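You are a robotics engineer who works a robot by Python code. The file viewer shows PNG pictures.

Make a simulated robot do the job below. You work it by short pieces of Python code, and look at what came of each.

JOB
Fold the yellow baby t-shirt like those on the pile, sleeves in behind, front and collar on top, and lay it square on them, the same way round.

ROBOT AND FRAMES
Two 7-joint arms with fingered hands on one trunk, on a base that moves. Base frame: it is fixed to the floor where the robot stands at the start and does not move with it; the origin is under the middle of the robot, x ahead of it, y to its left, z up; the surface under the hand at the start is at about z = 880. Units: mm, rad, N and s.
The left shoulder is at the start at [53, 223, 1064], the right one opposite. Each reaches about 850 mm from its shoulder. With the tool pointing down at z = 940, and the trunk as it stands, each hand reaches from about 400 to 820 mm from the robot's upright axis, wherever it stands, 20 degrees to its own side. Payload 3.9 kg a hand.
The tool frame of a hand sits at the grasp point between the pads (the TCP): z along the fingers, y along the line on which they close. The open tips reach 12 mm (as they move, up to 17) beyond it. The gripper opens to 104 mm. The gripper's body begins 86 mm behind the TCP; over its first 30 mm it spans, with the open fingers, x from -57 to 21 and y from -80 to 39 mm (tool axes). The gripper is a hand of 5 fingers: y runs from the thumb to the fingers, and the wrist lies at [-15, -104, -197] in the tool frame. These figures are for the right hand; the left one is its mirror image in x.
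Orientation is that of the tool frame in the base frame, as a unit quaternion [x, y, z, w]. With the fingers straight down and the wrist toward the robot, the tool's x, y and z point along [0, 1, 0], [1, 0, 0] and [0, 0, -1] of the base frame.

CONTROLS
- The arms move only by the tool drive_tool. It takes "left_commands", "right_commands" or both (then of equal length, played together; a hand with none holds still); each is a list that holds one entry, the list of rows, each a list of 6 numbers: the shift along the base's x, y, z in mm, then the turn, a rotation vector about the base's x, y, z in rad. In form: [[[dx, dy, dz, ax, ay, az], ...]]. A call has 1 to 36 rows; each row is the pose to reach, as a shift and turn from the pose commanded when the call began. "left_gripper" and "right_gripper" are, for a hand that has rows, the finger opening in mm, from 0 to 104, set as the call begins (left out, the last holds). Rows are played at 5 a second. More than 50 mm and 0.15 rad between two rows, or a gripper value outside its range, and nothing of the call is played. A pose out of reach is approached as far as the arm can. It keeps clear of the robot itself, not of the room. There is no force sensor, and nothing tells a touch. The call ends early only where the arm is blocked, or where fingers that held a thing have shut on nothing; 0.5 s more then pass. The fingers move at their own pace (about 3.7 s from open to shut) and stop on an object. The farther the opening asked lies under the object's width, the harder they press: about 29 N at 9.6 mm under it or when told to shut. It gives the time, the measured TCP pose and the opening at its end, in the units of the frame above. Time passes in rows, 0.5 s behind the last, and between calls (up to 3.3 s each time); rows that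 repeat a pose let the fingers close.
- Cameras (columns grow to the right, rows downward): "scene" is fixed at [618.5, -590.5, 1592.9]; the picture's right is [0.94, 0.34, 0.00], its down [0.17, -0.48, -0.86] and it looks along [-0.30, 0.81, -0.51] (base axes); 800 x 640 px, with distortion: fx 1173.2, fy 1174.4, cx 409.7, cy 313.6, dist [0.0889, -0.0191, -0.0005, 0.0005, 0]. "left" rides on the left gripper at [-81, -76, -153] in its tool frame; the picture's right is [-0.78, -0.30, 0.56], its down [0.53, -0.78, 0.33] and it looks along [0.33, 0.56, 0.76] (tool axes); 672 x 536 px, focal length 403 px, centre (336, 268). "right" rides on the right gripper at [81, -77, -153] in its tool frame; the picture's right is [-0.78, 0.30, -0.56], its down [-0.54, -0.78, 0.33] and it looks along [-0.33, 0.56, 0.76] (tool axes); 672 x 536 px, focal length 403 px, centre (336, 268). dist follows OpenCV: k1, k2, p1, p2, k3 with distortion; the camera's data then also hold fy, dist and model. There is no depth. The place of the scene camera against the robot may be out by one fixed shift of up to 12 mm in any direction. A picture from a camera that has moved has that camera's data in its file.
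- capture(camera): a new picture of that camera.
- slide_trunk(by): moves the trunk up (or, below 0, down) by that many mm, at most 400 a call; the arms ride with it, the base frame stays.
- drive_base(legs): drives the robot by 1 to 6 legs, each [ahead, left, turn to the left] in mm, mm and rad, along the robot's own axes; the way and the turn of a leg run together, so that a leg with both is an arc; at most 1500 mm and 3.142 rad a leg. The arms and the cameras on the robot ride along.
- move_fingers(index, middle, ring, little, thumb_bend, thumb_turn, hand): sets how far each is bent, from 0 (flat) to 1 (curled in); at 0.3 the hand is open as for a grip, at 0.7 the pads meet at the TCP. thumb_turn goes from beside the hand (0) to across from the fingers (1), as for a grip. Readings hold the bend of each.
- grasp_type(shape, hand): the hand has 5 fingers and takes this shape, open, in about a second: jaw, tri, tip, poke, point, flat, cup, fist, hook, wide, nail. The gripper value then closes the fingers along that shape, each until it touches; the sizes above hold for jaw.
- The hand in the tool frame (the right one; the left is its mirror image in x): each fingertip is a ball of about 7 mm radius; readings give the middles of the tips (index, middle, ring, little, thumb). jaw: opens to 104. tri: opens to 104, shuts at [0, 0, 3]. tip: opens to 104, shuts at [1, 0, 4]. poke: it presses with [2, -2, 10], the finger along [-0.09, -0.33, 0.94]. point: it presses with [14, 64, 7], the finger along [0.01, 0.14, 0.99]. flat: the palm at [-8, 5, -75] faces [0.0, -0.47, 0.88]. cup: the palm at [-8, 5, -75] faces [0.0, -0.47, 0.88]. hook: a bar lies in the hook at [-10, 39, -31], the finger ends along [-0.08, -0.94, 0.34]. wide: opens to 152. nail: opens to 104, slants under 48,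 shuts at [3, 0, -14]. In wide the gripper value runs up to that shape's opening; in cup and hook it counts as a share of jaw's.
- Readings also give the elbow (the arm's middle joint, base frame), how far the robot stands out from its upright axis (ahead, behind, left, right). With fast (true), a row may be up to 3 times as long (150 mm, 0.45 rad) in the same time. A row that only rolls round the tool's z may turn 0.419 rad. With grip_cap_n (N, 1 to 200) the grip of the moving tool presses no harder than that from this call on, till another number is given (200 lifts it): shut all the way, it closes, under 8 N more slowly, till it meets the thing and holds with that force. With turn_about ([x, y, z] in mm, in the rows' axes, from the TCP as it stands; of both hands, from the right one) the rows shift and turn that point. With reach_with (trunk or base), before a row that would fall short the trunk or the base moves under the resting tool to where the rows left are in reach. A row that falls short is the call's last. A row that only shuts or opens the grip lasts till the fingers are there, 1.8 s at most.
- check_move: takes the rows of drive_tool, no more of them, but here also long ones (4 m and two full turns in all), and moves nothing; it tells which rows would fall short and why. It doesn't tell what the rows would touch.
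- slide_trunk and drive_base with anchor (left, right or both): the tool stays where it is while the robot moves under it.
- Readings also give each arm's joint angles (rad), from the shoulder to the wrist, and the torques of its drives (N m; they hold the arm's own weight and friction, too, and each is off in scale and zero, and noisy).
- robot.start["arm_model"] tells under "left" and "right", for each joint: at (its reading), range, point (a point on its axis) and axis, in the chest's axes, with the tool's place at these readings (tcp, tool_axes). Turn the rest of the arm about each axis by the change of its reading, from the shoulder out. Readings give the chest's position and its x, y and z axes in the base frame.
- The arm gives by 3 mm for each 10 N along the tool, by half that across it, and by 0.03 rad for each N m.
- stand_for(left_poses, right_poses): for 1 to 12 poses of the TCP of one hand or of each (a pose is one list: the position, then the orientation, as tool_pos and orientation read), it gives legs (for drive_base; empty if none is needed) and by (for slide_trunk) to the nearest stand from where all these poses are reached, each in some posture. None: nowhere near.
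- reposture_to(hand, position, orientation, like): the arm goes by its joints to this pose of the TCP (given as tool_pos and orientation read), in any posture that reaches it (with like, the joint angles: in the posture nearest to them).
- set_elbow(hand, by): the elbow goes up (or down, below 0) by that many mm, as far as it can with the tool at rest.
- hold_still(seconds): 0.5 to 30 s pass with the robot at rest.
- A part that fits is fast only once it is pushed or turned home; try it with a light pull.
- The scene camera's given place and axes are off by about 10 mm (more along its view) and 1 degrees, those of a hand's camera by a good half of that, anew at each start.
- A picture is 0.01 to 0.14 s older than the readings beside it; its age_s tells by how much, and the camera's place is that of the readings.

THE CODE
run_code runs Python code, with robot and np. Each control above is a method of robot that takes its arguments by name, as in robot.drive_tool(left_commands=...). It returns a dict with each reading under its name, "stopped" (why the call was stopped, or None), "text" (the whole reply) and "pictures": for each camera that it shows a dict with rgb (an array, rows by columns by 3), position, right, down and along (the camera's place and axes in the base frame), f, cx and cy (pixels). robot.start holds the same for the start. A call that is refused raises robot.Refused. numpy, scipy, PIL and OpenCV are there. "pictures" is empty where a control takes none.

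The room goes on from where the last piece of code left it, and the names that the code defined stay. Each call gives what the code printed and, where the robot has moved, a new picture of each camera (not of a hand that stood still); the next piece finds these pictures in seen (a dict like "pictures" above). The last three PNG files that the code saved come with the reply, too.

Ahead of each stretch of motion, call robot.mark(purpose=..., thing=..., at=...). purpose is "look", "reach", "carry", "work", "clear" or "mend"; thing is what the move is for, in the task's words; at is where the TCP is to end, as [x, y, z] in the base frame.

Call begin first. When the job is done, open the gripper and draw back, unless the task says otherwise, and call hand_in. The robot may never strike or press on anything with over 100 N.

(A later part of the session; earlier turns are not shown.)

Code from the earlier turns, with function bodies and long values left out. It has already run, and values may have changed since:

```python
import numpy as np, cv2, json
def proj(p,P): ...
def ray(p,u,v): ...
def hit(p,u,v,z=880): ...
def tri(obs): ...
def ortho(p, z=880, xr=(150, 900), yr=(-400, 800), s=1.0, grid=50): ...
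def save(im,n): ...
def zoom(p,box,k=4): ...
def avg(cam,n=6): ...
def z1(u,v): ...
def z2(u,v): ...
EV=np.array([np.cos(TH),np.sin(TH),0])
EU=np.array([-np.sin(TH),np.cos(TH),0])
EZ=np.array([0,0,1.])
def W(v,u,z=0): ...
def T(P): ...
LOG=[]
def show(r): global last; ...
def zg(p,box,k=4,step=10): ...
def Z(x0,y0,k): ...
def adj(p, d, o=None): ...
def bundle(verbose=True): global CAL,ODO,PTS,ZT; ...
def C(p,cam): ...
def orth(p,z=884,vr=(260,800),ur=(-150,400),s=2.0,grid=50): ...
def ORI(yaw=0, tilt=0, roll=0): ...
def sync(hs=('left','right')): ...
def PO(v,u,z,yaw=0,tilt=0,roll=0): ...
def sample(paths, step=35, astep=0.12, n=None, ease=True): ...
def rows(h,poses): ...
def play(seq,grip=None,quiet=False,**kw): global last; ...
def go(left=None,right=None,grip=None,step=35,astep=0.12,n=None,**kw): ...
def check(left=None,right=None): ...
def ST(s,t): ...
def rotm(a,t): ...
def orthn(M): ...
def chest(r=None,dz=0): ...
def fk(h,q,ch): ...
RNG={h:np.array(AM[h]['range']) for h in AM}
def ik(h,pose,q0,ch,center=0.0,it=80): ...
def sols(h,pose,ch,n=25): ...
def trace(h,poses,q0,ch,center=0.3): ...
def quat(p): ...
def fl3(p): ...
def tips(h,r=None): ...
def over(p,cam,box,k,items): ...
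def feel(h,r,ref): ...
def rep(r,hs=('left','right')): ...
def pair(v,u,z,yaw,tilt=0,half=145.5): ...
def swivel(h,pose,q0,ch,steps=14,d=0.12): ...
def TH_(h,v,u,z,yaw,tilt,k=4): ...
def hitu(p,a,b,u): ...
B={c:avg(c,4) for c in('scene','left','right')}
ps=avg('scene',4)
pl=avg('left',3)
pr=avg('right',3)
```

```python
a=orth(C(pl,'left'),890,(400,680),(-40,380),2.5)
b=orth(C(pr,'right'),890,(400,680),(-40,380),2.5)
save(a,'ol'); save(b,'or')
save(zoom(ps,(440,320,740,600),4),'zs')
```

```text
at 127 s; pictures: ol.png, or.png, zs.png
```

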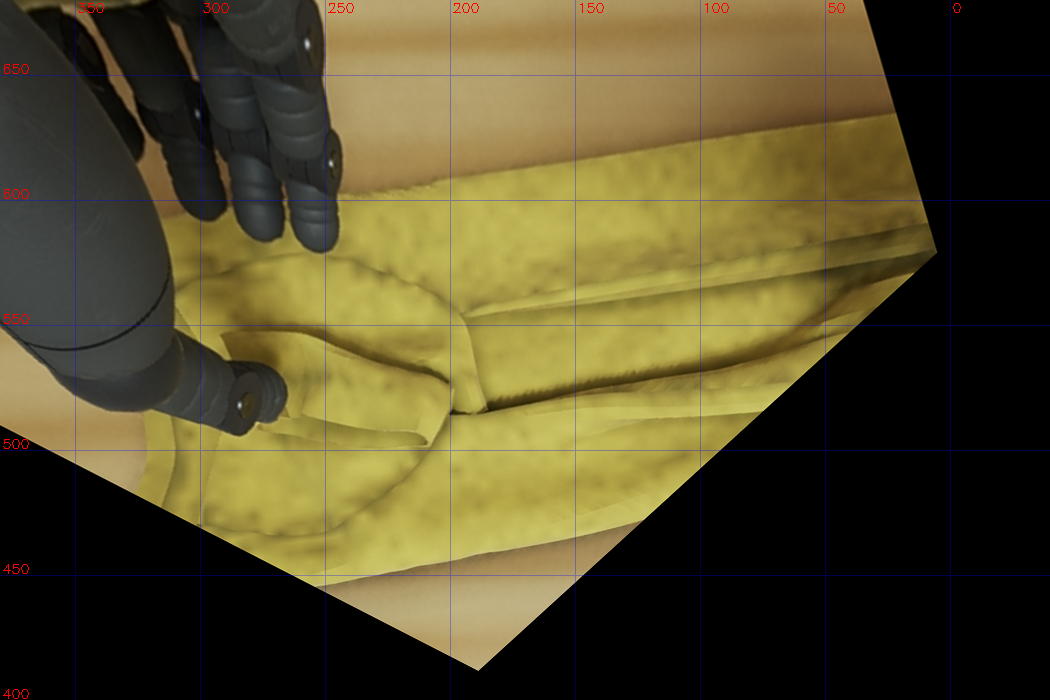

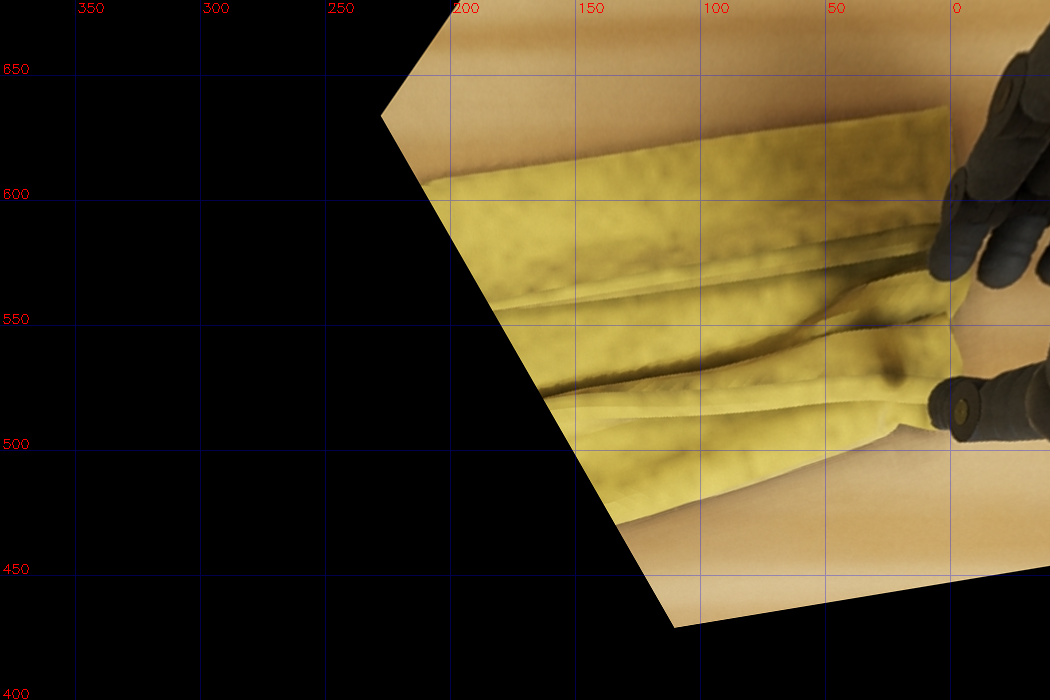

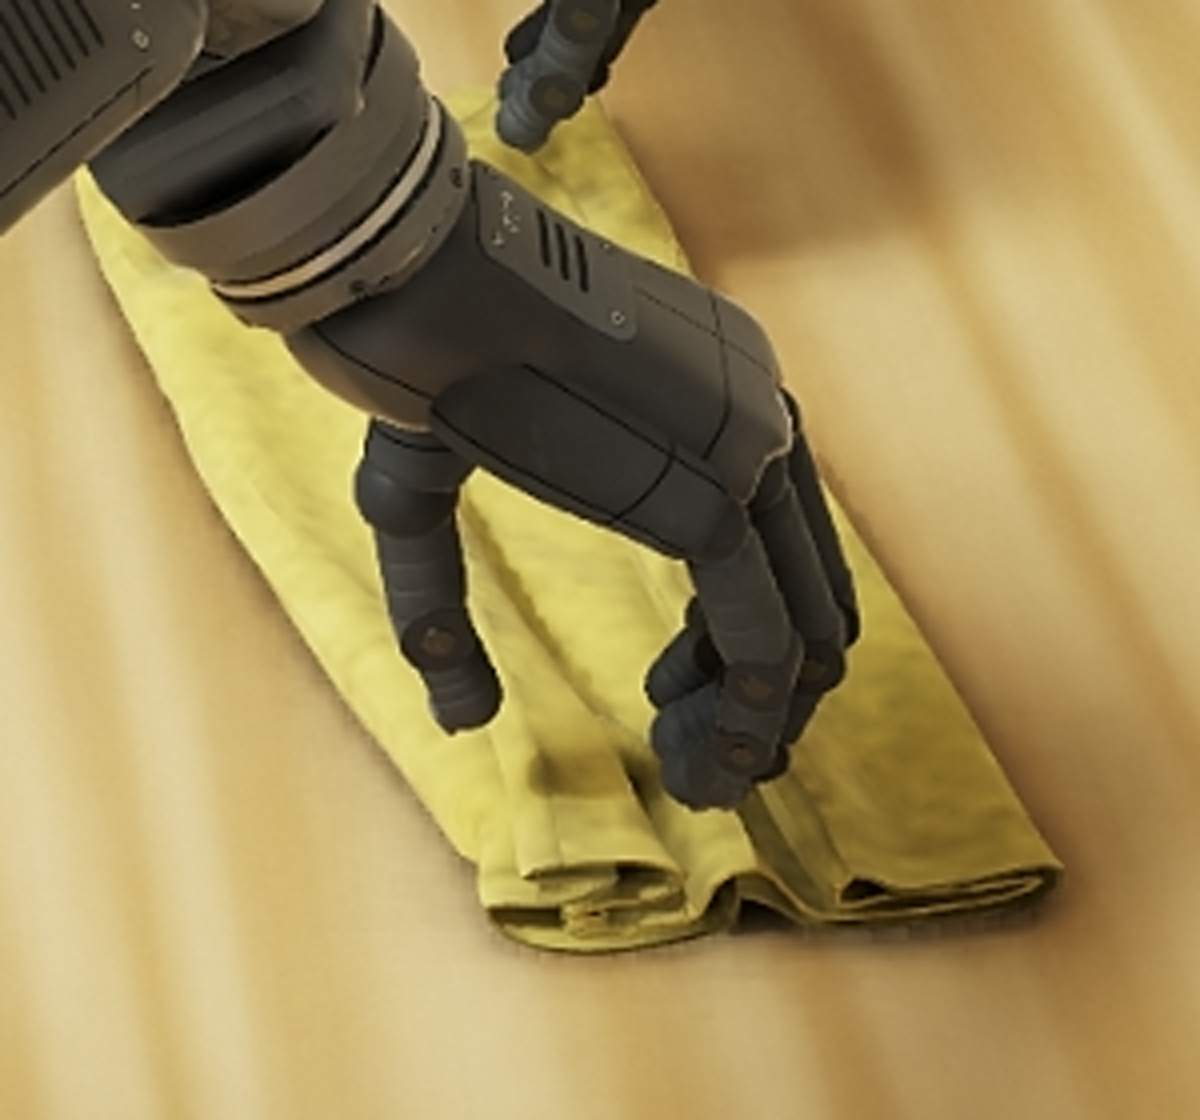

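```python
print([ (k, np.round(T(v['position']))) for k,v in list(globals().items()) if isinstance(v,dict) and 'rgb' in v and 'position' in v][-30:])
print(len(LOG))
for i in range(len(LOG)-8,len(LOG)):
    r=LOG[i]; print(i,r.get('time_s'),T(r['left_tool_pos']),r['left_finger_gap'],T(r['right_tool_pos']),r['right_finger_gap'],list(r['pictures'].keys()))
save(zoom(pl,(290,240,530,480),5),'zl')
save(zoom(pr,(160,210,400,430),5),'zr')
print(T(tips('left')[0]),[T(x) for x in tips('left')],[T(x) for x in tips('right')])
```

```text
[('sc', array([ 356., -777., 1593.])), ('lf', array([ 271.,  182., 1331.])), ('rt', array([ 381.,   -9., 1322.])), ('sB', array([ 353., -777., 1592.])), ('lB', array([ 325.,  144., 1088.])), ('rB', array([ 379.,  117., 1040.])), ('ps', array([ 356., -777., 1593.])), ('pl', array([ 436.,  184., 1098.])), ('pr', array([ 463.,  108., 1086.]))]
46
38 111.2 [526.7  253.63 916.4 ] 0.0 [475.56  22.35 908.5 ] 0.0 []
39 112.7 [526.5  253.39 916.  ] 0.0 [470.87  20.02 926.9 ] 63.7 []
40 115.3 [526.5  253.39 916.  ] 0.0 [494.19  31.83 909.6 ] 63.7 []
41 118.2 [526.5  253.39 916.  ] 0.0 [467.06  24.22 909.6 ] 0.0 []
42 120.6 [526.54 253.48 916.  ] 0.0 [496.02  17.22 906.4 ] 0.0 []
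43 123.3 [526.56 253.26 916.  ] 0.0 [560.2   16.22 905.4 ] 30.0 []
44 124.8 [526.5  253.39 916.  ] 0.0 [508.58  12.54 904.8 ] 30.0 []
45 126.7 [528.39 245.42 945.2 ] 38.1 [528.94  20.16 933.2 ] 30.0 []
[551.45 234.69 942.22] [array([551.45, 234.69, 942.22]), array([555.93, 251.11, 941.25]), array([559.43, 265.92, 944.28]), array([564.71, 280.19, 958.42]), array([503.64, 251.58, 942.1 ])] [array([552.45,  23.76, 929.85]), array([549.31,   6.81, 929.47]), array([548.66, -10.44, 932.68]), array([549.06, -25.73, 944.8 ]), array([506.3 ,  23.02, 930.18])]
at 127 s; pictures: zl.png, zr.png
```

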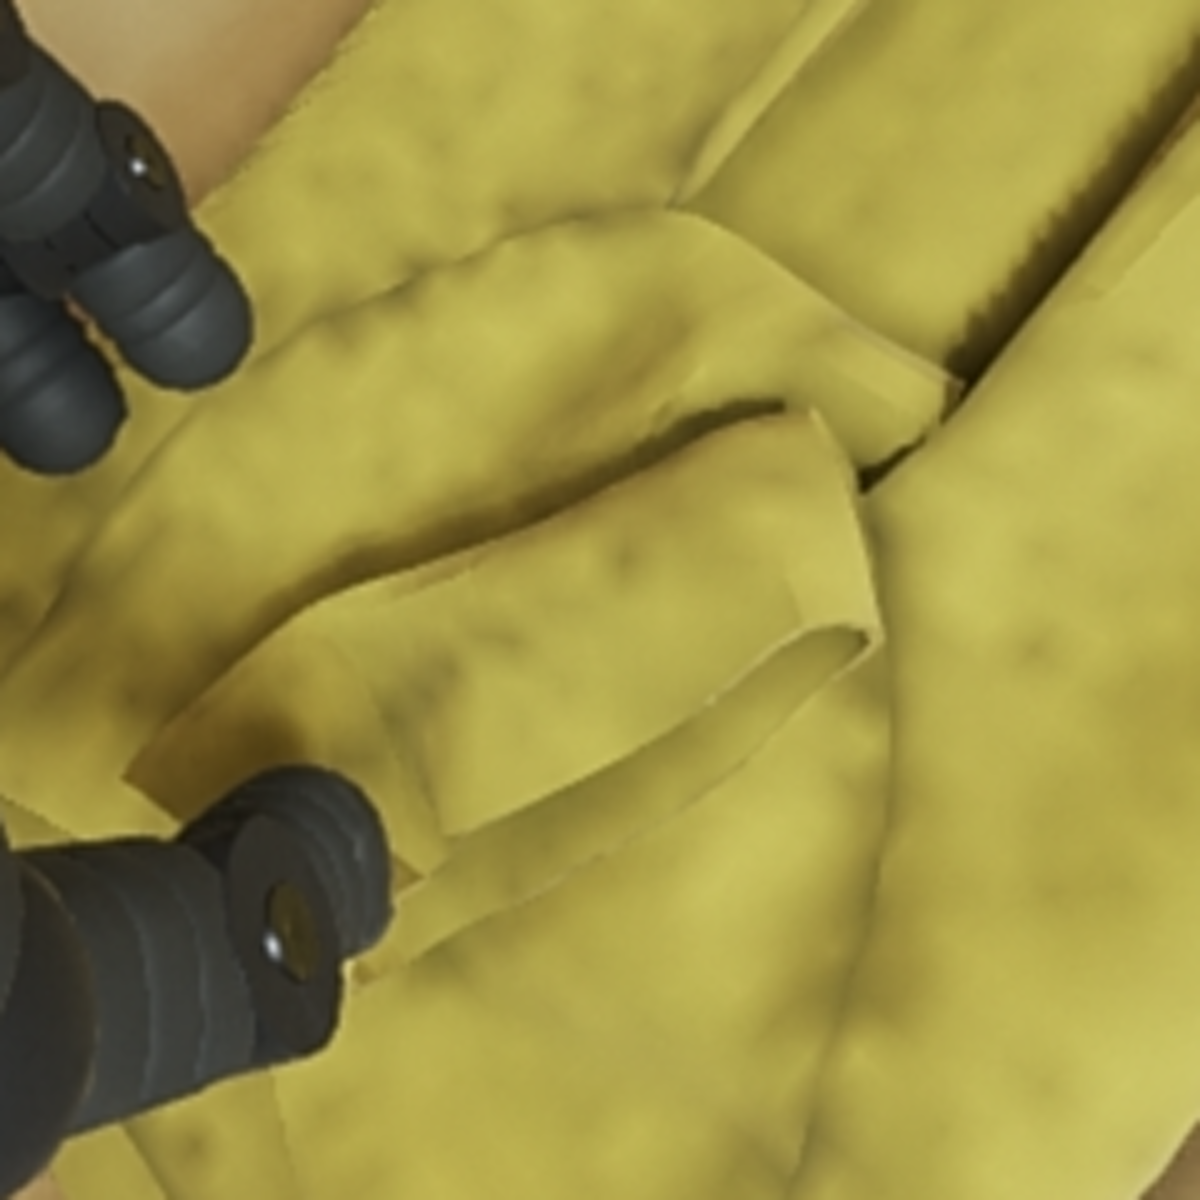

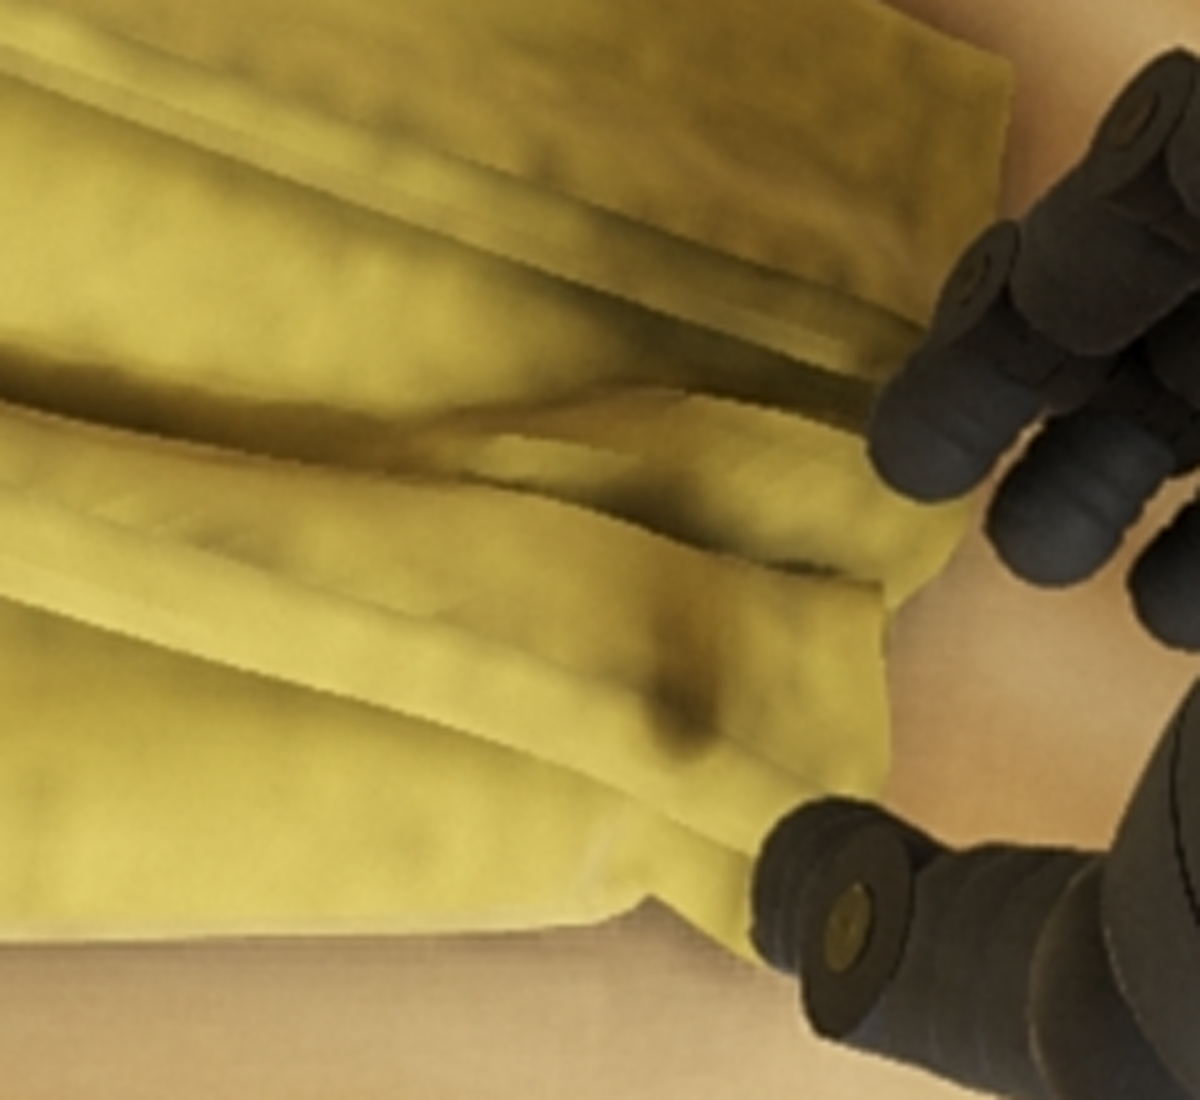

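```python
ps=avg('scene',10)
def sect(p,u=0,vr=(480,660),zr=(865,935),s=7):
    vs=np.arange(vr[0],vr[1],1/s);zs=np.arange(zr[1],zr[0],-1/s)
    Zz,V=np.meshgrid(zs,vs,indexing='ij')
    P=V[...,None]*EV+u*EU+Zz[...,None]*EZ
    uv=np.nan_to_num(proj(p,P),nan=-10).astype(np.float32)
    im=np.ascontiguousarray(cv2.remap(p['rgb'],uv[...,0],uv[...,1],cv2.INTER_CUBIC))
    ov=im.copy()
    for x in range(int(np.ceil(vr[0]/10)*10),vr[1],10):
        c=int((x-vr[0])*s);cv2.line(ov,(c,0),(c,im.shape[0]),(0,0,255),1)
    for z in range(int(np.ceil(zr[0]/10)*10),zr[1],10):
        r=int((zr[1]-z)*s);cv2.line(ov,(0,r),(im.shape[1],r),(0,0,255),1)
    im=cv2.addWeighted(ov,0.2,im,0.8,0)
    for x in range(int(np.ceil(vr[0]/10)*10),vr[1],20): cv2.putText(im,str(x),(int((x-vr[0])*s)+2,12),0,0.45,(255,0,0),1)
    for z in range(int(np.ceil(zr[0]/10)*10),zr[1],10): cv2.putText(im,str(z),(2,int((zr[1]-z)*s)-2),0,0.45,(255,0,0),1)
    return im
save(sect(C(ps,'scene'),0),'sec')
zs=Z(440,320,4); zr_=Z(160,210,5)
S=C(ps,'scene');Rr=C(pr,'right');L=C(pl,'left')
for nm,a,b in [('far corner',(1062,868),(1010,62)),('apex',(680,878),(882,582)),('near notch',(478,862),(650,895))]:
    X,e=tri([(S,*zs(*a)),(Rr,*zr_(*b))]);print(nm,T(X),e)
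```

```text
far corner [634.56   3.31 893.43] [array([ 0.1, -0.1]), array([-0.1,  0.2])]
apex [552.24   4.24 894.09] [array([ 1.3, -0.6]), array([-0.7,  2. ])]
near notch [510.4   19.16 887.2 ] [array([ 1. , -0.3]), array([-0.6,  1.8])]
at 127 s; pictures: sec.png
```

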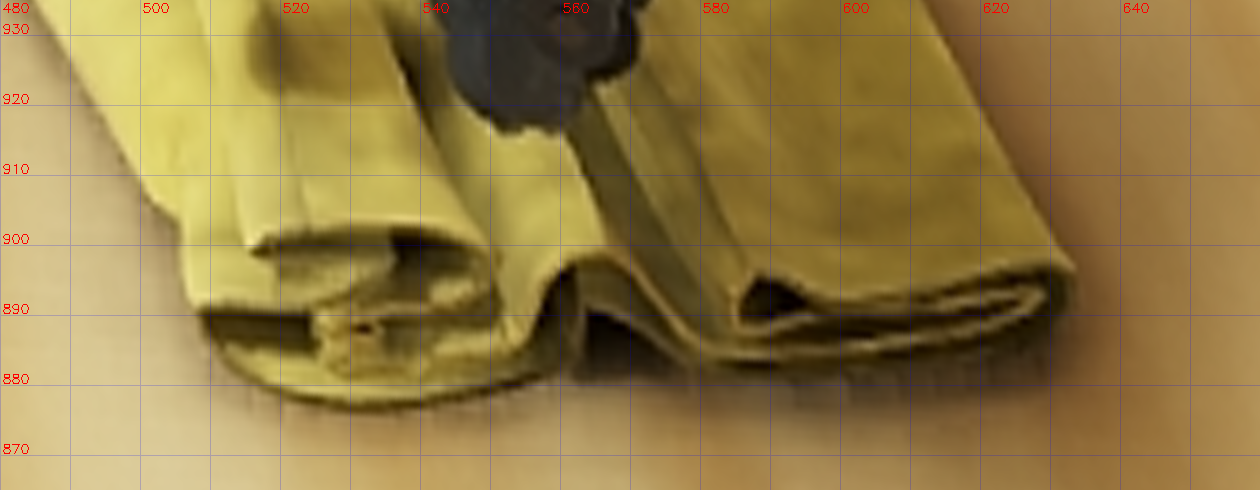

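```python
pl0,pr0=pl,pr
def THP(v,u,z,yaw,tilt,gap,roll=0):
    R_=ORI(yaw,tilt,roll); return (W(v,u,z)-R_.apply([0,-(gap/2+8),3.0]),R_)
Lp=THP(486,240,922,-12,15,64); Rp=THP(500,32,915,8,12,70)
print(T(Lp[0]),T(Rp[0]))
check(left=[Lp,THP(590,228,915,-12,15,64)],right=[Rp,THP(610,45,912,8,12,70)])
```

```text
[523.03 232.13 935.25] [541.03  37.77 926.87]
every row is in reach
left fingertips at the last pose, as now bent (base frame): [[526.0, 434.0, 932.0], [523.0, 451.0, 931.0], [521.0, 467.0, 935.0], [516.0, 481.0, 949.0], [476.0, 432.0, 919.0]]
right fingertips at the last pose, as now bent (base frame): [[602.0, 304.0, 925.0], [610.0, 289.0, 925.0], [618.0, 274.0, 929.0], [625.0, 261.0, 941.0], [566.0, 277.0, 917.0]]
at 127 s; pictures: scene
```

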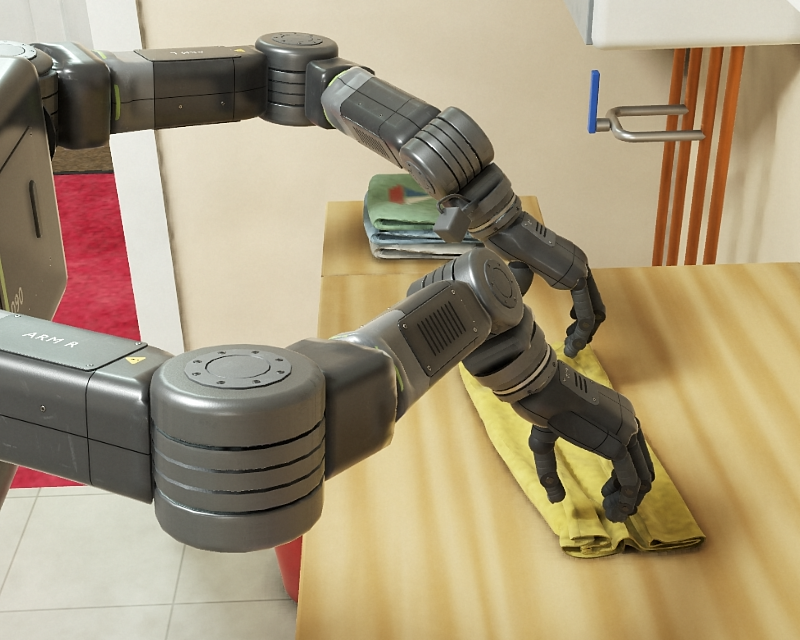

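```python
robot.mark(purpose='mend',thing="the yellow t-shirt's doubled-back cuff and side edge",at=fl3(Rp[0]))
r=go(left=[Lp],right=[Rp],grip={'left':64,'right':70},n=4)
print([T(x) for x in tips('left')],[T(x) for x in tips('right')])
pl=avg('left',4); pr=avg('right',4); ps=avg('scene',6)
save(zoom(pl,(290,200,530,440),5),'zl')
save(zoom(pr,(160,210,440,450),4),'zr')
save(sect(C(ps,'scene'),0),'sec')
```

```text
t 128.0 stopped None
left vuz [521.67 232.06 935.  ] gap 61.8 q [0.64, 0.757, 0.102, 0.084] elbow [ 255.09  557.17 1105.  ] j [1.351, 0.668, -1.492, 1.899, 0.513, -1.138, 1.22]
right vuz [539.04  37.98 927.3 ] gap 69.9 q [0.498, 0.861, 0.09, 0.053] elbow [ 262.84 -256.35 1176.  ] j [1.644, 0.639, -1.854, 1.805, -2.487, 0.984, -1.738]
left err [-1.36 -0.07 -0.25] 0.005 rows 4
right err [-1.99  0.21  0.43] 0.004 rows 4
[array([557.55, 218.41, 942.17]), array([561.67, 235.22, 941.12]), array([563.78, 251.33, 945.27]), array([566.08, 266.74, 957.7 ]), array([484.26, 239.82, 921.93])] [array([579.81,  50.03, 932.34]), array([582.03,  32.46, 931.89]), array([584.37,  16.24, 935.29]), array([585.41,   1.26, 949.19]), array([497.28,  32.35, 914.88])]
at 128 s; pictures: scene, right, left, zl.png, zr.png, sec.png
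```

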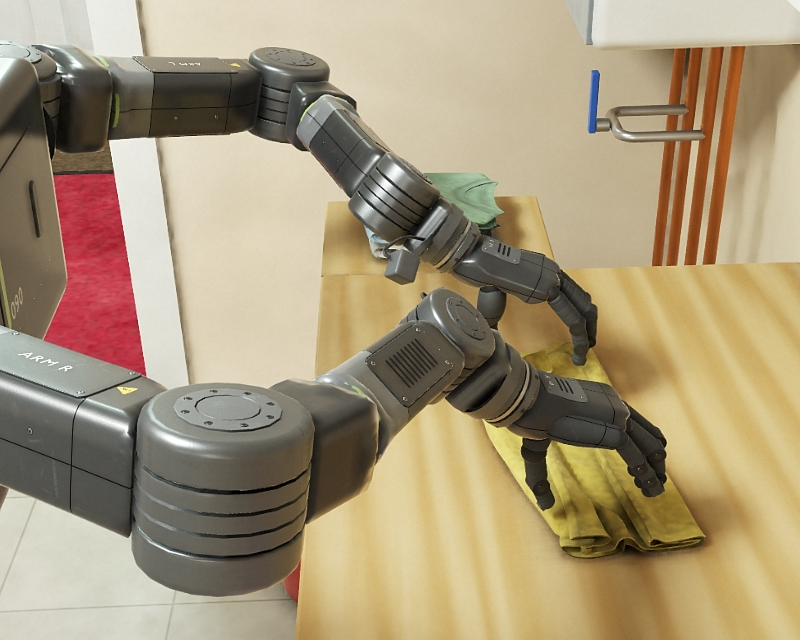

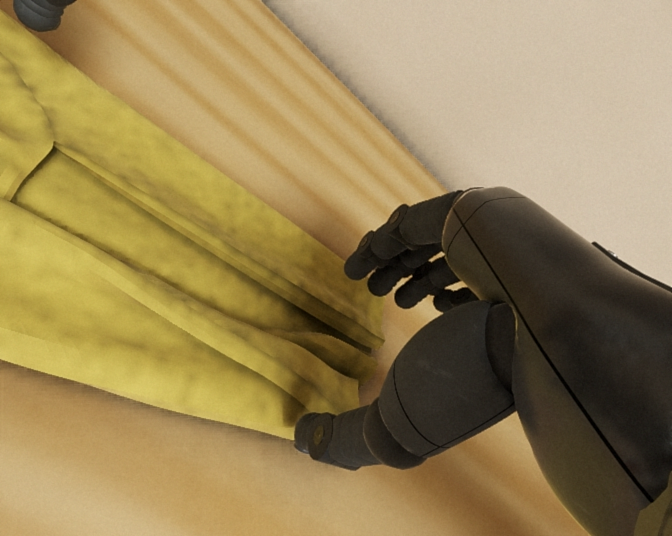

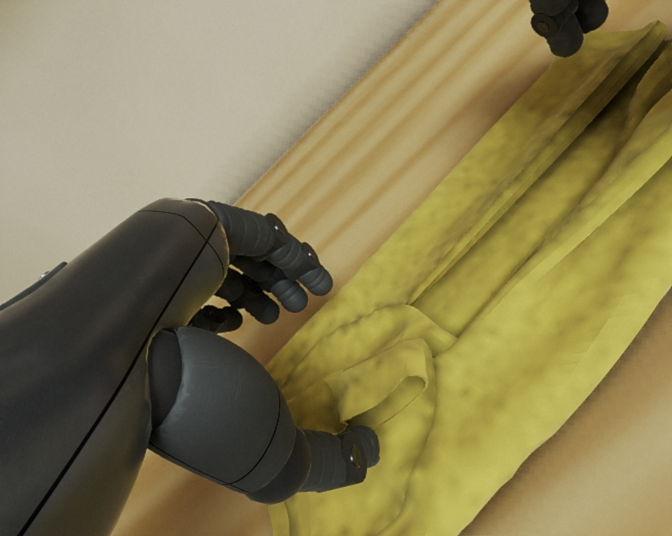

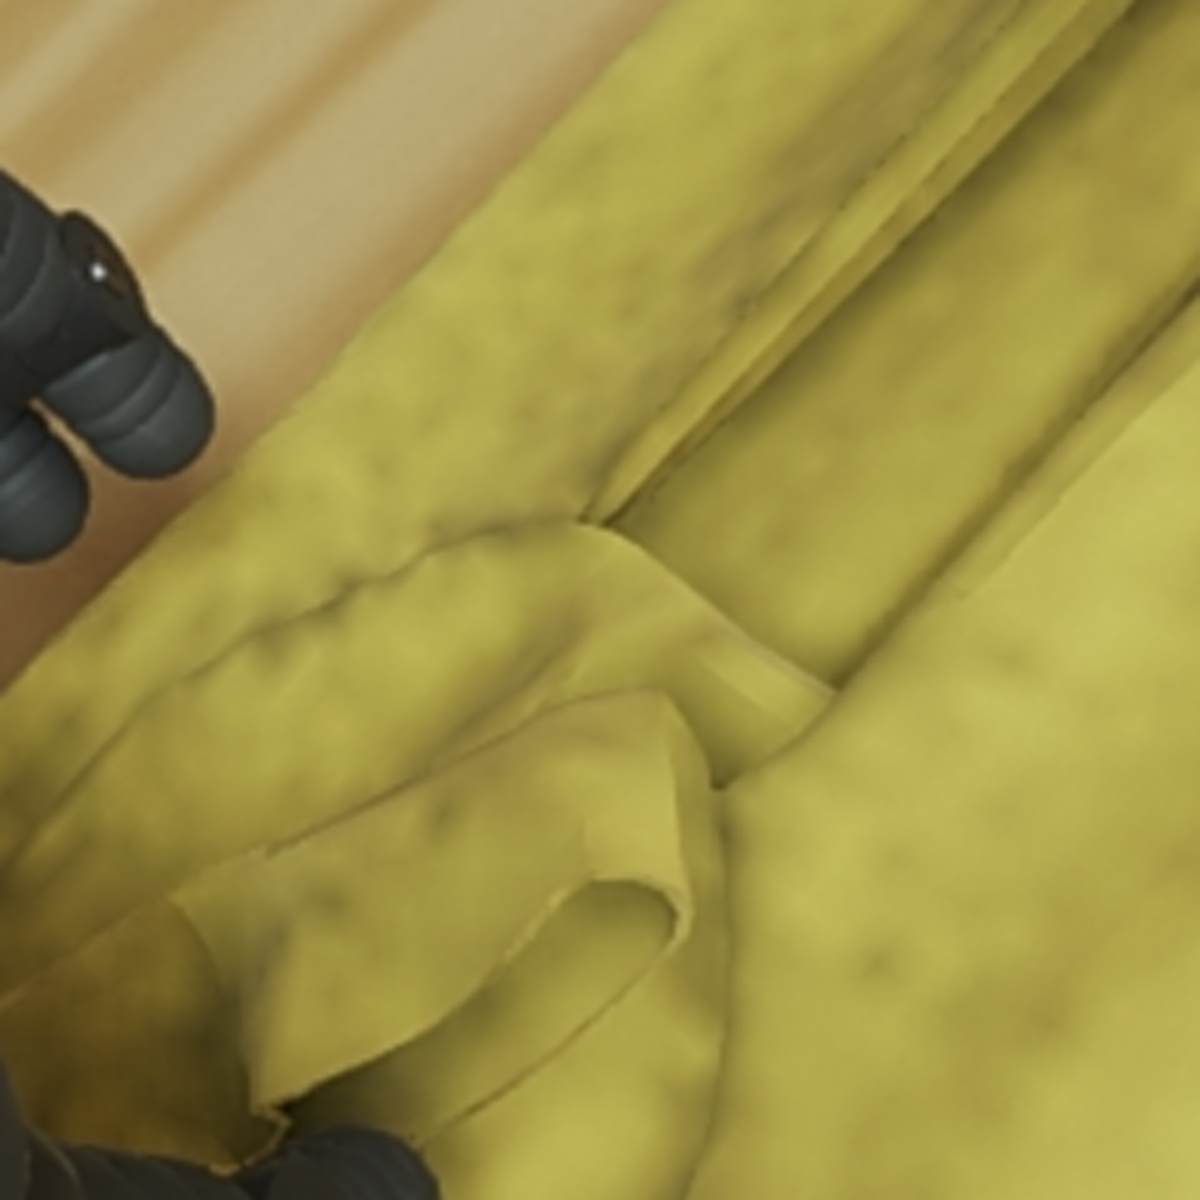

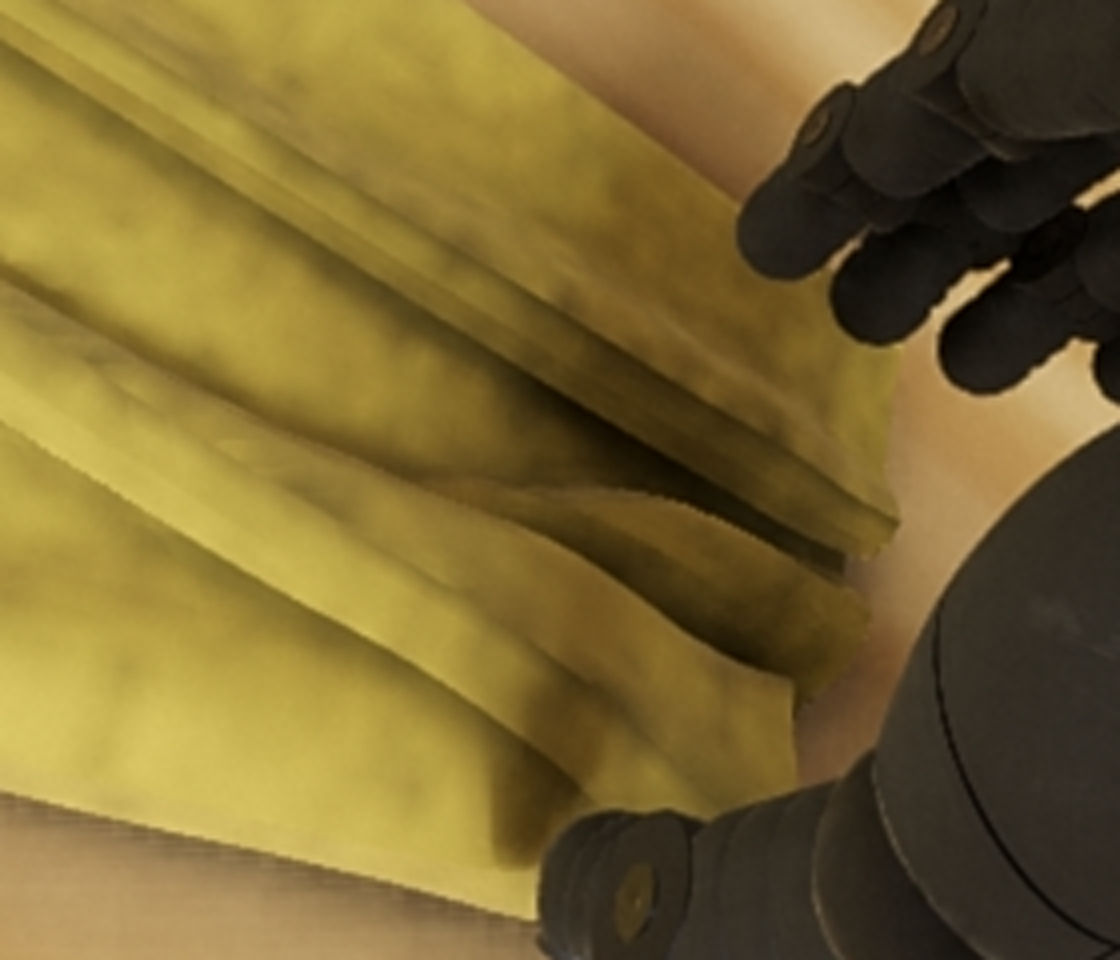

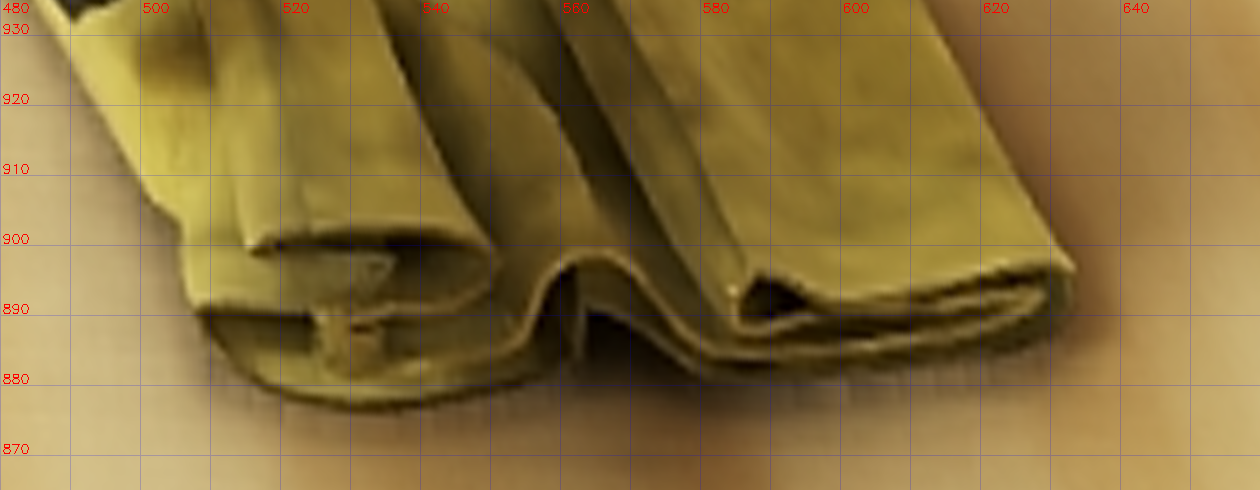

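```python
L0=C(pl0,'left');L1=C(pl,'left');R0_=C(pr0,'right');R1=C(pr,'right')
z0=Z(290,240,5);z1=Z(290,200,5)
for nm,a,b in [('cuff corner',(878,640),(688,922)),('upper lip notch',(447,835),(255,1108)),('apex corner',(815,410),(662,692)),('far armpit',(675,207),(583,522)),('near armpit',(862,492),(715,788)),('lip dash',(712,700),(530,930)),('spot',(625,548),(440,820))]:
    X,e=tri([(L0,*z0(*a)),(L1,*z1(*b))]);print(nm,T(X),e)
def plane_scan(pA,pB,vr,ur,zs,s=2.0,win=21):
    best=None
    sc=[]
    for z in zs:
        a=cv2.cvtColor(orth(pA,z,vr,ur,s,0),cv2.COLOR_RGB2GRAY).astype(np.float32);b=cv2.cvtColor(orth(pB,z,vr,ur,s,0),cv2.COLOR_RGB2GRAY).astype(np.float32)
        a=cv2.GaussianBlur(a,(0,0),1)-cv2.GaussianBlur(a,(0,0),8);b=cv2.GaussianBlur(b,(0,0),1)-cv2.GaussianBlur(b,(0,0),8)
        g=lambda x:cv2.GaussianBlur(x,(0,0),win/3)
        sc.append(g(a*b)/np.sqrt(g(a*a)*g(b*b)+1e-3))
    sc=np.array(sc);return np.array(zs)[sc.argmax(0)],sc.max(0)
vr=(450,600);ur=(60,300)
H,Q=plane_scan(L0,L1,vr,ur,np.arange(876,925,1.0))
print('u   ',list(range(280,60,-15)))
for v in range(590,455,-8):
    print(v,' '.join(('%d'%H[int((vr[1]-v)*2),int((ur[1]-u)*2)] if Q[int((vr[1]-v)*2),int((ur[1]-u)*2)]>0.7 else ' . ') for u in range(280,60,-15)))
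```

```text
cuff corner [497.02 206.69 905.89] [array([-0.5,  0.6]), array([ 0.6, -0.6])]
upper lip notch [507.95 251.9  909.07] [array([-0.1,  0.1]), array([ 0.1, -0.1])]
apex corner [517.74 197.09 906.21] [array([-0.3,  0.3]), array([ 0.3, -0.3])]
far armpit [550.48 195.28 895.81] [array([-0.3,  0.3]), array([ 0.3, -0.3])]
near armpit [511.56 199.58 897.89] [array([-0.2,  0.2]), array([ 0.2, -0.2])]
lip dash [499.72 218.84 915.3 ] [array([ 2.1, -2.4]), array([-2.4,  2.3])]
spot [515.93 219.36 914.84] [array([-1. ,  1.4]), array([ 1.2, -1.3])]
u    [280, 265, 250, 235, 220, 205, 190, 175, 160, 145, 130, 115, 100, 85, 70]
590  .   .   .  887 897 897 896 894 891 890 890 889 891  .   . 
582  .   .   .  892 896 897 894 891 892 892 891 890 894 893 895
574 891 882  .  894 895 895 894 892 893 893 893 893 893 893 887
566 891 891 890 894 895 895 895 894 895 894 894 887 887 887 886
558  .   .   .  893 895 895 895 892 886 887 886 887 887 886 886
550  .   .   .  894 893 895 893 886 885 885 885 886 888 888 921
542  .   .  907  .   .  896 888 885 886 886 888 891 893 893 895
534  .   .   .  905  .   .  894 888 890 891 891 893 894 895 900
526  .   .   .   .  910  .  893 891 892 891 891 893  .  898  . 
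518  .   .   .  912  .   .  893 892 893 893 895 897 898 901  . 
510  .   .   .  909 916 910 893 893 894 896 898 898 899  .   . 
502  .   .   .  909 913 913 892 891 889 889 889 891  .   .   . 
494  .   .   .  892 894 894 891 890 888 889 889 890  .   .  876
486  .   .   .  896 894 893 891 891 891 891 892  .   .   .   . 
478  .   .  891 898 895 894 894 893 892 893 891  .   .  876  . 
470  .   .   .  898 897 895 895 883 885 886  .   .  876  .   . 
462  .   .   .   .  886 887 886 883 885  .   .   .   .   .   .
at 128 s; pictures: none, as the robot has not moved
```

```python
robot.mark(purpose='mend',thing="the yellow t-shirt's doubled-back side edge",at=fl3(THP(618,42,922,8,10,70)[0]))
pts=[(501,32,905),(507,32,898.5),(518,32,897.5),(530,33,898),(542,34,900),(553,35,904),(565,36,907),(578,38,907),(591,39,905),(603,40,905),(613,41,911),(618,42,922)]
r=play({'right':[THP(v,u,z,8,12 if v<560 else 11,70) for v,u,z in pts]})
print([T(x) for x in tips('right')])
pl=avg('left',4); pr=avg('right',4); ps=avg('scene',6)
save(sect(C(ps,'scene'),0),'sec')
save(orth(C(pl,'left'),892,(420,680),(-40,340),2.5),'ol')
```

```text
t 131.4 stopped None
left vuz [521.75 232.24 935.3 ] gap 61.8 q [0.64, 0.757, 0.101, 0.084] elbow [ 255.09  557.17 1105.  ] j [1.353, 0.668, -1.492, 1.901, 0.515, -1.138, 1.22]
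right vuz [658.28  47.68 933.  ] gap 69.9 q [0.499, 0.861, 0.084, 0.048] elbow [ 299.3  -183.68 1173.  ] j [1.63, 0.391, -1.834, 1.21, -2.185, 0.752, -2.094]
right err [-0.95 -0.11 -0.15] 0.003 rows 12
[array([699.14,  59.67, 937.41]), array([701.33,  42.1 , 936.92]), array([703.69,  25.87, 940.27]), array([704.93,  10.87, 954.14]), array([616.32,  42.12, 921.23])]
at 131 s; pictures: scene, right, sec.png, ol.png
```

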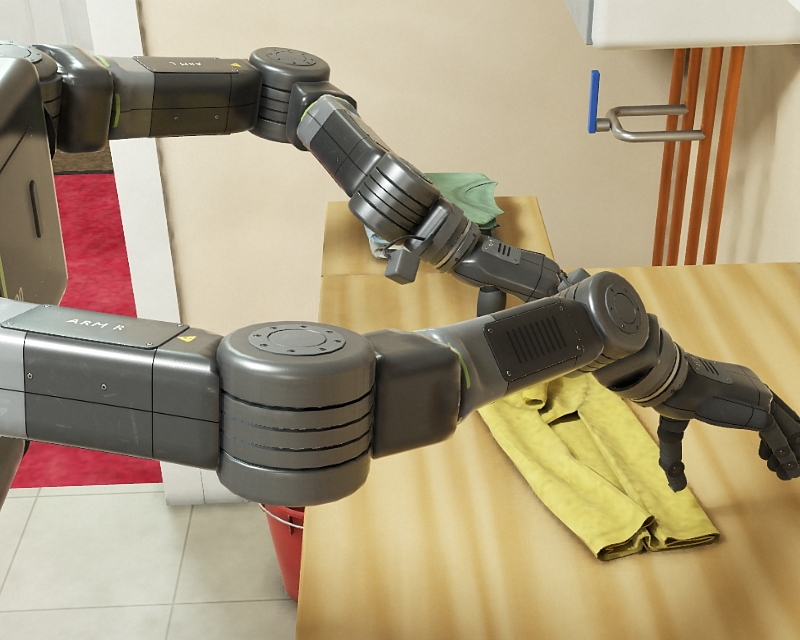

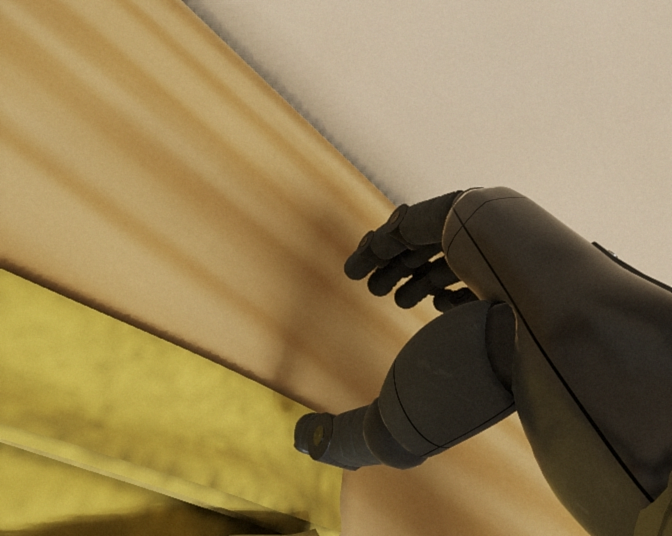

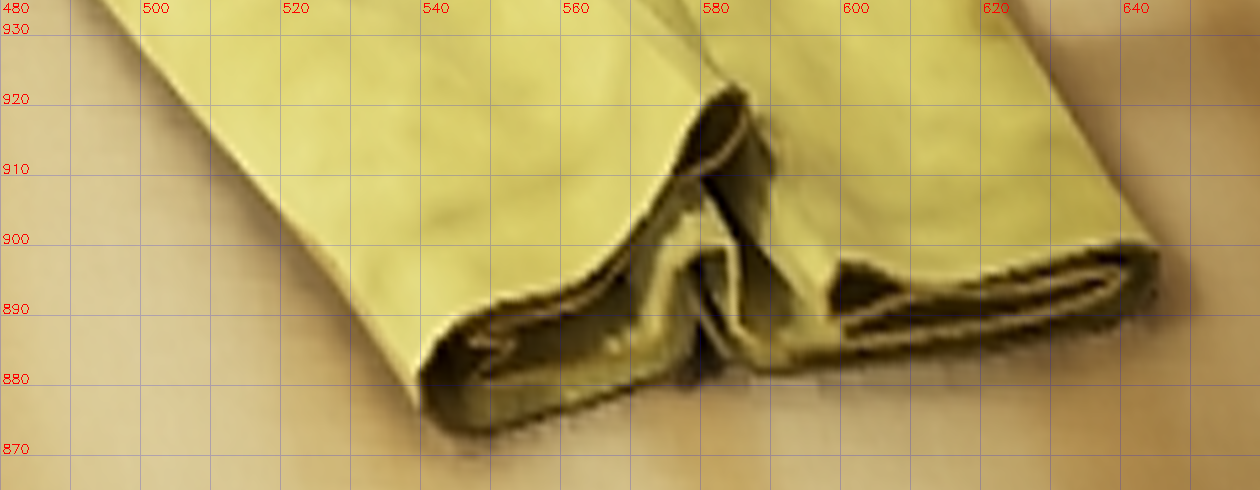

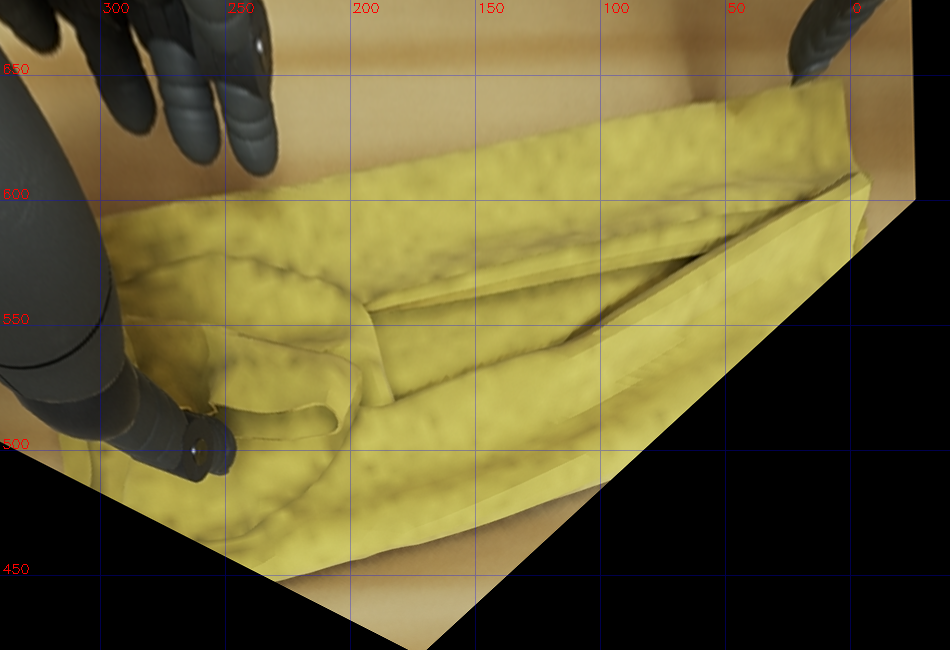

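```python
def curve_tri(pA,A,pB,B):
    B=np.array(B,float); t=np.linspace(0,len(B)-1,400); Bi=np.stack([np.interp(t,range(len(B)),B[:,k]) for k in(0,1)],1)
    out=[]
    for a in A:
        best=None
        for z in np.arange(875,945,0.25):
            X=hit(pA,*a,z); d=np.linalg.norm(Bi-proj(pB,X),axis=1).min()
            if best is None or d<best[0]: best=(d,X)
        out.append((np.round(T(best[1]),1),round(best[0],2)))
    return out
for o in curve_tri(L1,[z1(*p) for p in [(680,940),(620,995),(550,1055),(460,1118)]],L0,[z0(*p) for p in [(878,645),(780,720),(650,830),(560,875),(440,945),(355,985)]]): print(o)
for o in curve_tri(L1,[z1(*p) for p in [(580,885),(500,965),(430,1030),(340,1072)]],L0,[z0(*p) for p in [(850,625),(805,628),(712,700),(600,765),(447,835)]]): print('upper',o)
print(robot.start['arm_model']['right'])
```

```text
(array([497.4, 209. , 903.8]), np.float64(0.11))
(array([498.5, 217.2, 901. ]), np.float64(0.15))
(array([498.8, 226.1, 900. ]), np.float64(0.09))
(array([498. , 236. , 902.2]), np.float64(0.17))
upper (array([498.2, 210.6, 918.2]), np.float64(0.1))
upper (array([500.3, 221.9, 913.5]), np.float64(0.03))
upper (array([503.9, 233. , 907.2]), np.float64(0.1))
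upper (array([506.1, 242.9, 907.8]), np.float64(0.06))
{'at': [2.36841, 0.14451, -1.33954, 1.52908, -1.57708, 1.80188, -1.75772], 'range': [[-1.15192, 2.96706], [-0.40143, 2.56563], [-2.56563, 2.56563], [0.03491, 2.51327], [-2.86234, 2.86234], [-2.00713, 2.00713], [-3.00197, 3.00197]], 'point': [[40.3, -155.4, -2.7], [40.3, -224.9, -2.8], [108.2, -239.2, 66.8], [265.4, -253.2, 234.4], [275.6, -164.4, 276.5], [267.9, 32.1, 336.5], [307.1, 32.3, 297.9]], 'axis': [[0.0003, -1.0, -0.0017], [0.7158, 0.0014, -0.6983], [0.6911, -0.1451, 0.7081], [-0.7197, -0.2282, 0.6557], [-0.0375, 0.9559, 0.2914], [-0.6887, 0.1865, -0.7006], [0.7134, 0.002, -0.7008]], 'slides': [False, False, False, False, False, False, False], 'tcp': [400.4, 47.6, 156.9], 'tool_axes': [[-0.0009, 1.0, 0.0019], [0.989, 0.0007, 0.148], [0.148, 0.002, -0.989]], '_ax': array([[ 0.  , -1.  , -0.  ],
       [ 0.72,  0.  , -0.7 ],
       [ 0.69, -0.15,  0.71],
       [-0.72, -0.23,  0.66],
       [-0.04,  0.96,  0.29],
       [-0.69,  0.19, -0.7 ],
       [ 0.71,  0.  , -0.7 ]]), '_pt': array([[  40.3, -155.4,   -2.7],
       [  40.3, -224.9,   -2.8],
       [ 108.2, -239.2,   66.8],
       [ 265.4, -253.2,  234.4],
       [ 275.6, -164.4,  276.5],
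       [ 267.9,   32.1,  336.5],
       [ 307.1,   32.3,  297.9]]), '_R': array([[-0.  ,  0.99,  0.15],
       [ 1.  ,  0.  ,  0.  ],
       [ 0.  ,  0.15, -0.99]])}
at 131 s; pictures: none, as the robot has not moved
```

```python
ch=chest(); qL=np.array(last['left_joint angles']); qR=np.array(last['right_joint angles'])
print(RNG['left'].T, RNG['right'].T)
print('right'); 
q=trace('right',[PO(600,30,940,35,10),PO(560,20,915,55,10),PO(500,15,905,70,8),PO(450,15,905,85,5),PO(440,20,892,85,3),PO(440,60,990,85,-5),PO(450,170,1060,85,-15),PO(460,280,1020,85,-25),PO(465,350,920,85,-35),PO(465,350,920,85,-50)],qR,ch)
print('left')
q=trace('left',[PO(600,200,950,-20,10),PO(570,120,990,-50,5),PO(550,50,950,-80,3),PO(545,20,892,-90,3),PO(545,60,990,-90,10),PO(555,170,1060,-92,25),PO(565,280,1020,-95,40),PO(570,350,930,-95,55)],qL,ch)
```

```text
[[-1.15 -0.4  -2.57  0.03 -2.86 -2.01 -3.  ]
 [ 2.97  2.57  2.57  2.51  2.86  2.01  3.  ]] [[-1.15 -0.4  -2.57  0.03 -2.86 -2.01 -3.  ]
 [ 2.97  2.57  2.57  2.51  2.86  2.01  3.  ]]
right
   right [600.  30. 940.] [ 1.63  0.62 -1.77  1.4  -1.74  0.58 -2.86] err 0.0 elbow [ 268. -253. 1172.] m 0.14
   right [560.  20. 915.] [ 1.25  0.67 -1.22  1.37 -1.56  0.86 -2.98] err 199.6 elbow [ 245. -265. 1083.] m 0.02
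   right [500.  15. 905.] [ 1.07  0.67 -0.95  1.46 -1.56  1.12 -2.98] err 284.1 elbow [ 225. -267. 1043.] m 0.02
   right [450.  15. 905.] [ 0.99  0.63 -0.82  1.52 -1.56  1.36 -2.98] err 340.2 elbow [ 222. -257. 1024.] m 0.02
   right [440.  20. 892.] [ 1.01  0.65 -0.91  1.56 -1.56  1.31 -2.98] err 326.8 elbow [ 219. -264. 1028.] m 0.02
   right [440.  60. 990.] [ 1.3   0.56 -1.03  1.61 -1.55  1.46 -2.98] err 231.9 elbow [ 267. -237. 1094.] m 0.02
   right [ 450.  170. 1060.] [ 1.6   0.19 -1.2   1.32 -1.54  1.57 -2.98] err 176.1 elbow [ 317. -122. 1176.] m 0.02
   right [ 460.  280. 1020.] [ 1.69 -0.28 -1.4   0.73 -1.53  1.54 -2.98] err 215.7 elbow [ 301.   31. 1199.] m 0.02
   right [465. 350. 920.] [ 1.55 -0.38 -1.57  0.23 -1.6   1.46 -2.98] err 450.0 elbow [ 289.   62. 1154.] m 0.02
   right [465. 350. 920.] [ 1.55 -0.3  -1.69  0.35 -1.65  1.69 -2.93] err 514.2 elbow [ 299.   38. 1152.] m 0.07
left
   left [600. 200. 950.] [ 1.41  0.48 -1.41  1.46  0.84 -0.98  0.79] err 0.0 elbow [ 291.  500. 1115.] m 0.88
   left [570. 120. 990.] [ 1.48  0.32 -1.33  1.28  1.34 -0.99  0.08] err 0.0 elbow [ 311.  453. 1136.] m 0.72
   left [550.  50. 950.] [ 1.42  0.05 -1.24  0.88  1.64 -1.12 -0.69] err 0.0 elbow [ 318.  365. 1115.] m 0.45
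   left [545.  20. 892.] [ 1.36 -0.15 -1.21  0.53  1.7  -1.16 -1.06] err 0.0 elbow [ 308.  302. 1099.] m 0.26
   left [545.  60. 990.] [ 1.42  0.07 -1.12  0.85  1.77 -1.23 -0.93] err 0.0 elbow [ 319.  374. 1118.] m 0.48
   left [ 555.  170. 1060.] [ 1.37  0.31 -0.85  0.93  1.94 -1.4  -1.09] err 0.0 elbow [ 306.  454. 1108.] m 0.61
   left [ 565.  280. 1020.] [ 1.28  0.35 -0.62  0.55  2.05 -1.68 -1.49] err 0.0 elbow [ 296.  471. 1087.] m 0.32
   left [570. 350. 930.] [ 1.26  0.33 -0.43  0.05  2.04 -1.95 -1.87] err 47.7 elbow [ 296.  466. 1081.] m 0.02
at 131 s; pictures: none, as the robot has not moved
```

```python
Lpts=[(485,234,914),(487,227,904),(493,223,901.5),(502,220,901.5),(511,218,904),(519,216,909),(528,214,914),(540,212,916),(552,210,916),(564,208,916),(574,207,919),(578,210,932)]
Ls=[THP(v,u,z,-14,15,64) for v,u,z in Lpts]
Rs=sample({'right':[THP(600,35,945,13,12,70),THP(555,18,940,20,13,70),THP(541,14,915,22,14,70)]},n=12)['right']
trace('right',Rs[2::3],qR,ch,center=0)
def campos(h,p): return T(p[0]+p[1].apply([-81 if h=='left' else 81,-76.5,-153]))
print([round(np.linalg.norm(campos('left',a)-campos('right',b))) for a,b in zip(Ls,Rs)])
check(left=Ls,right=Rs)
```

```text
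right [645.  45. 955.] [ 1.68  0.45 -1.83  1.31 -2.15  0.75 -2.15] err 0.0 elbow [ 293. -204. 1186.] m 0.71
   right [618.  38. 956.] [ 1.69  0.55 -1.84  1.46 -2.19  0.72 -2.15] err 0.0 elbow [ 280. -233. 1188.] m 0.68
   right [591.  32. 951.] [ 1.69  0.63 -1.85  1.58 -2.23  0.68 -2.16] err 0.0 elbow [ 265. -257. 1187.] m 0.64
   right [579.  29. 928.] [ 1.64  0.67 -1.85  1.63 -2.33  0.65 -2.12] err 0.0 elbow [ 260. -266. 1173.] m 0.54
[162, 156, 146, 132, 117, 103, 92, 86, 84, 85, 89, 97]
every row is in reach
left fingertips at the last pose, as now bent (base frame): [[534.0, 412.0, 953.0], [533.0, 429.0, 952.0], [529.0, 446.0, 956.0], [527.0, 461.0, 968.0], [458.0, 408.0, 932.0]]
right fingertips at the last pose, as now bent (base frame): [[552.0, 274.0, 935.0], [564.0, 262.0, 935.0], [575.0, 249.0, 938.0], [584.0, 237.0, 952.0], [496.0, 213.0, 916.0]]
at 131 s; pictures: scene
```

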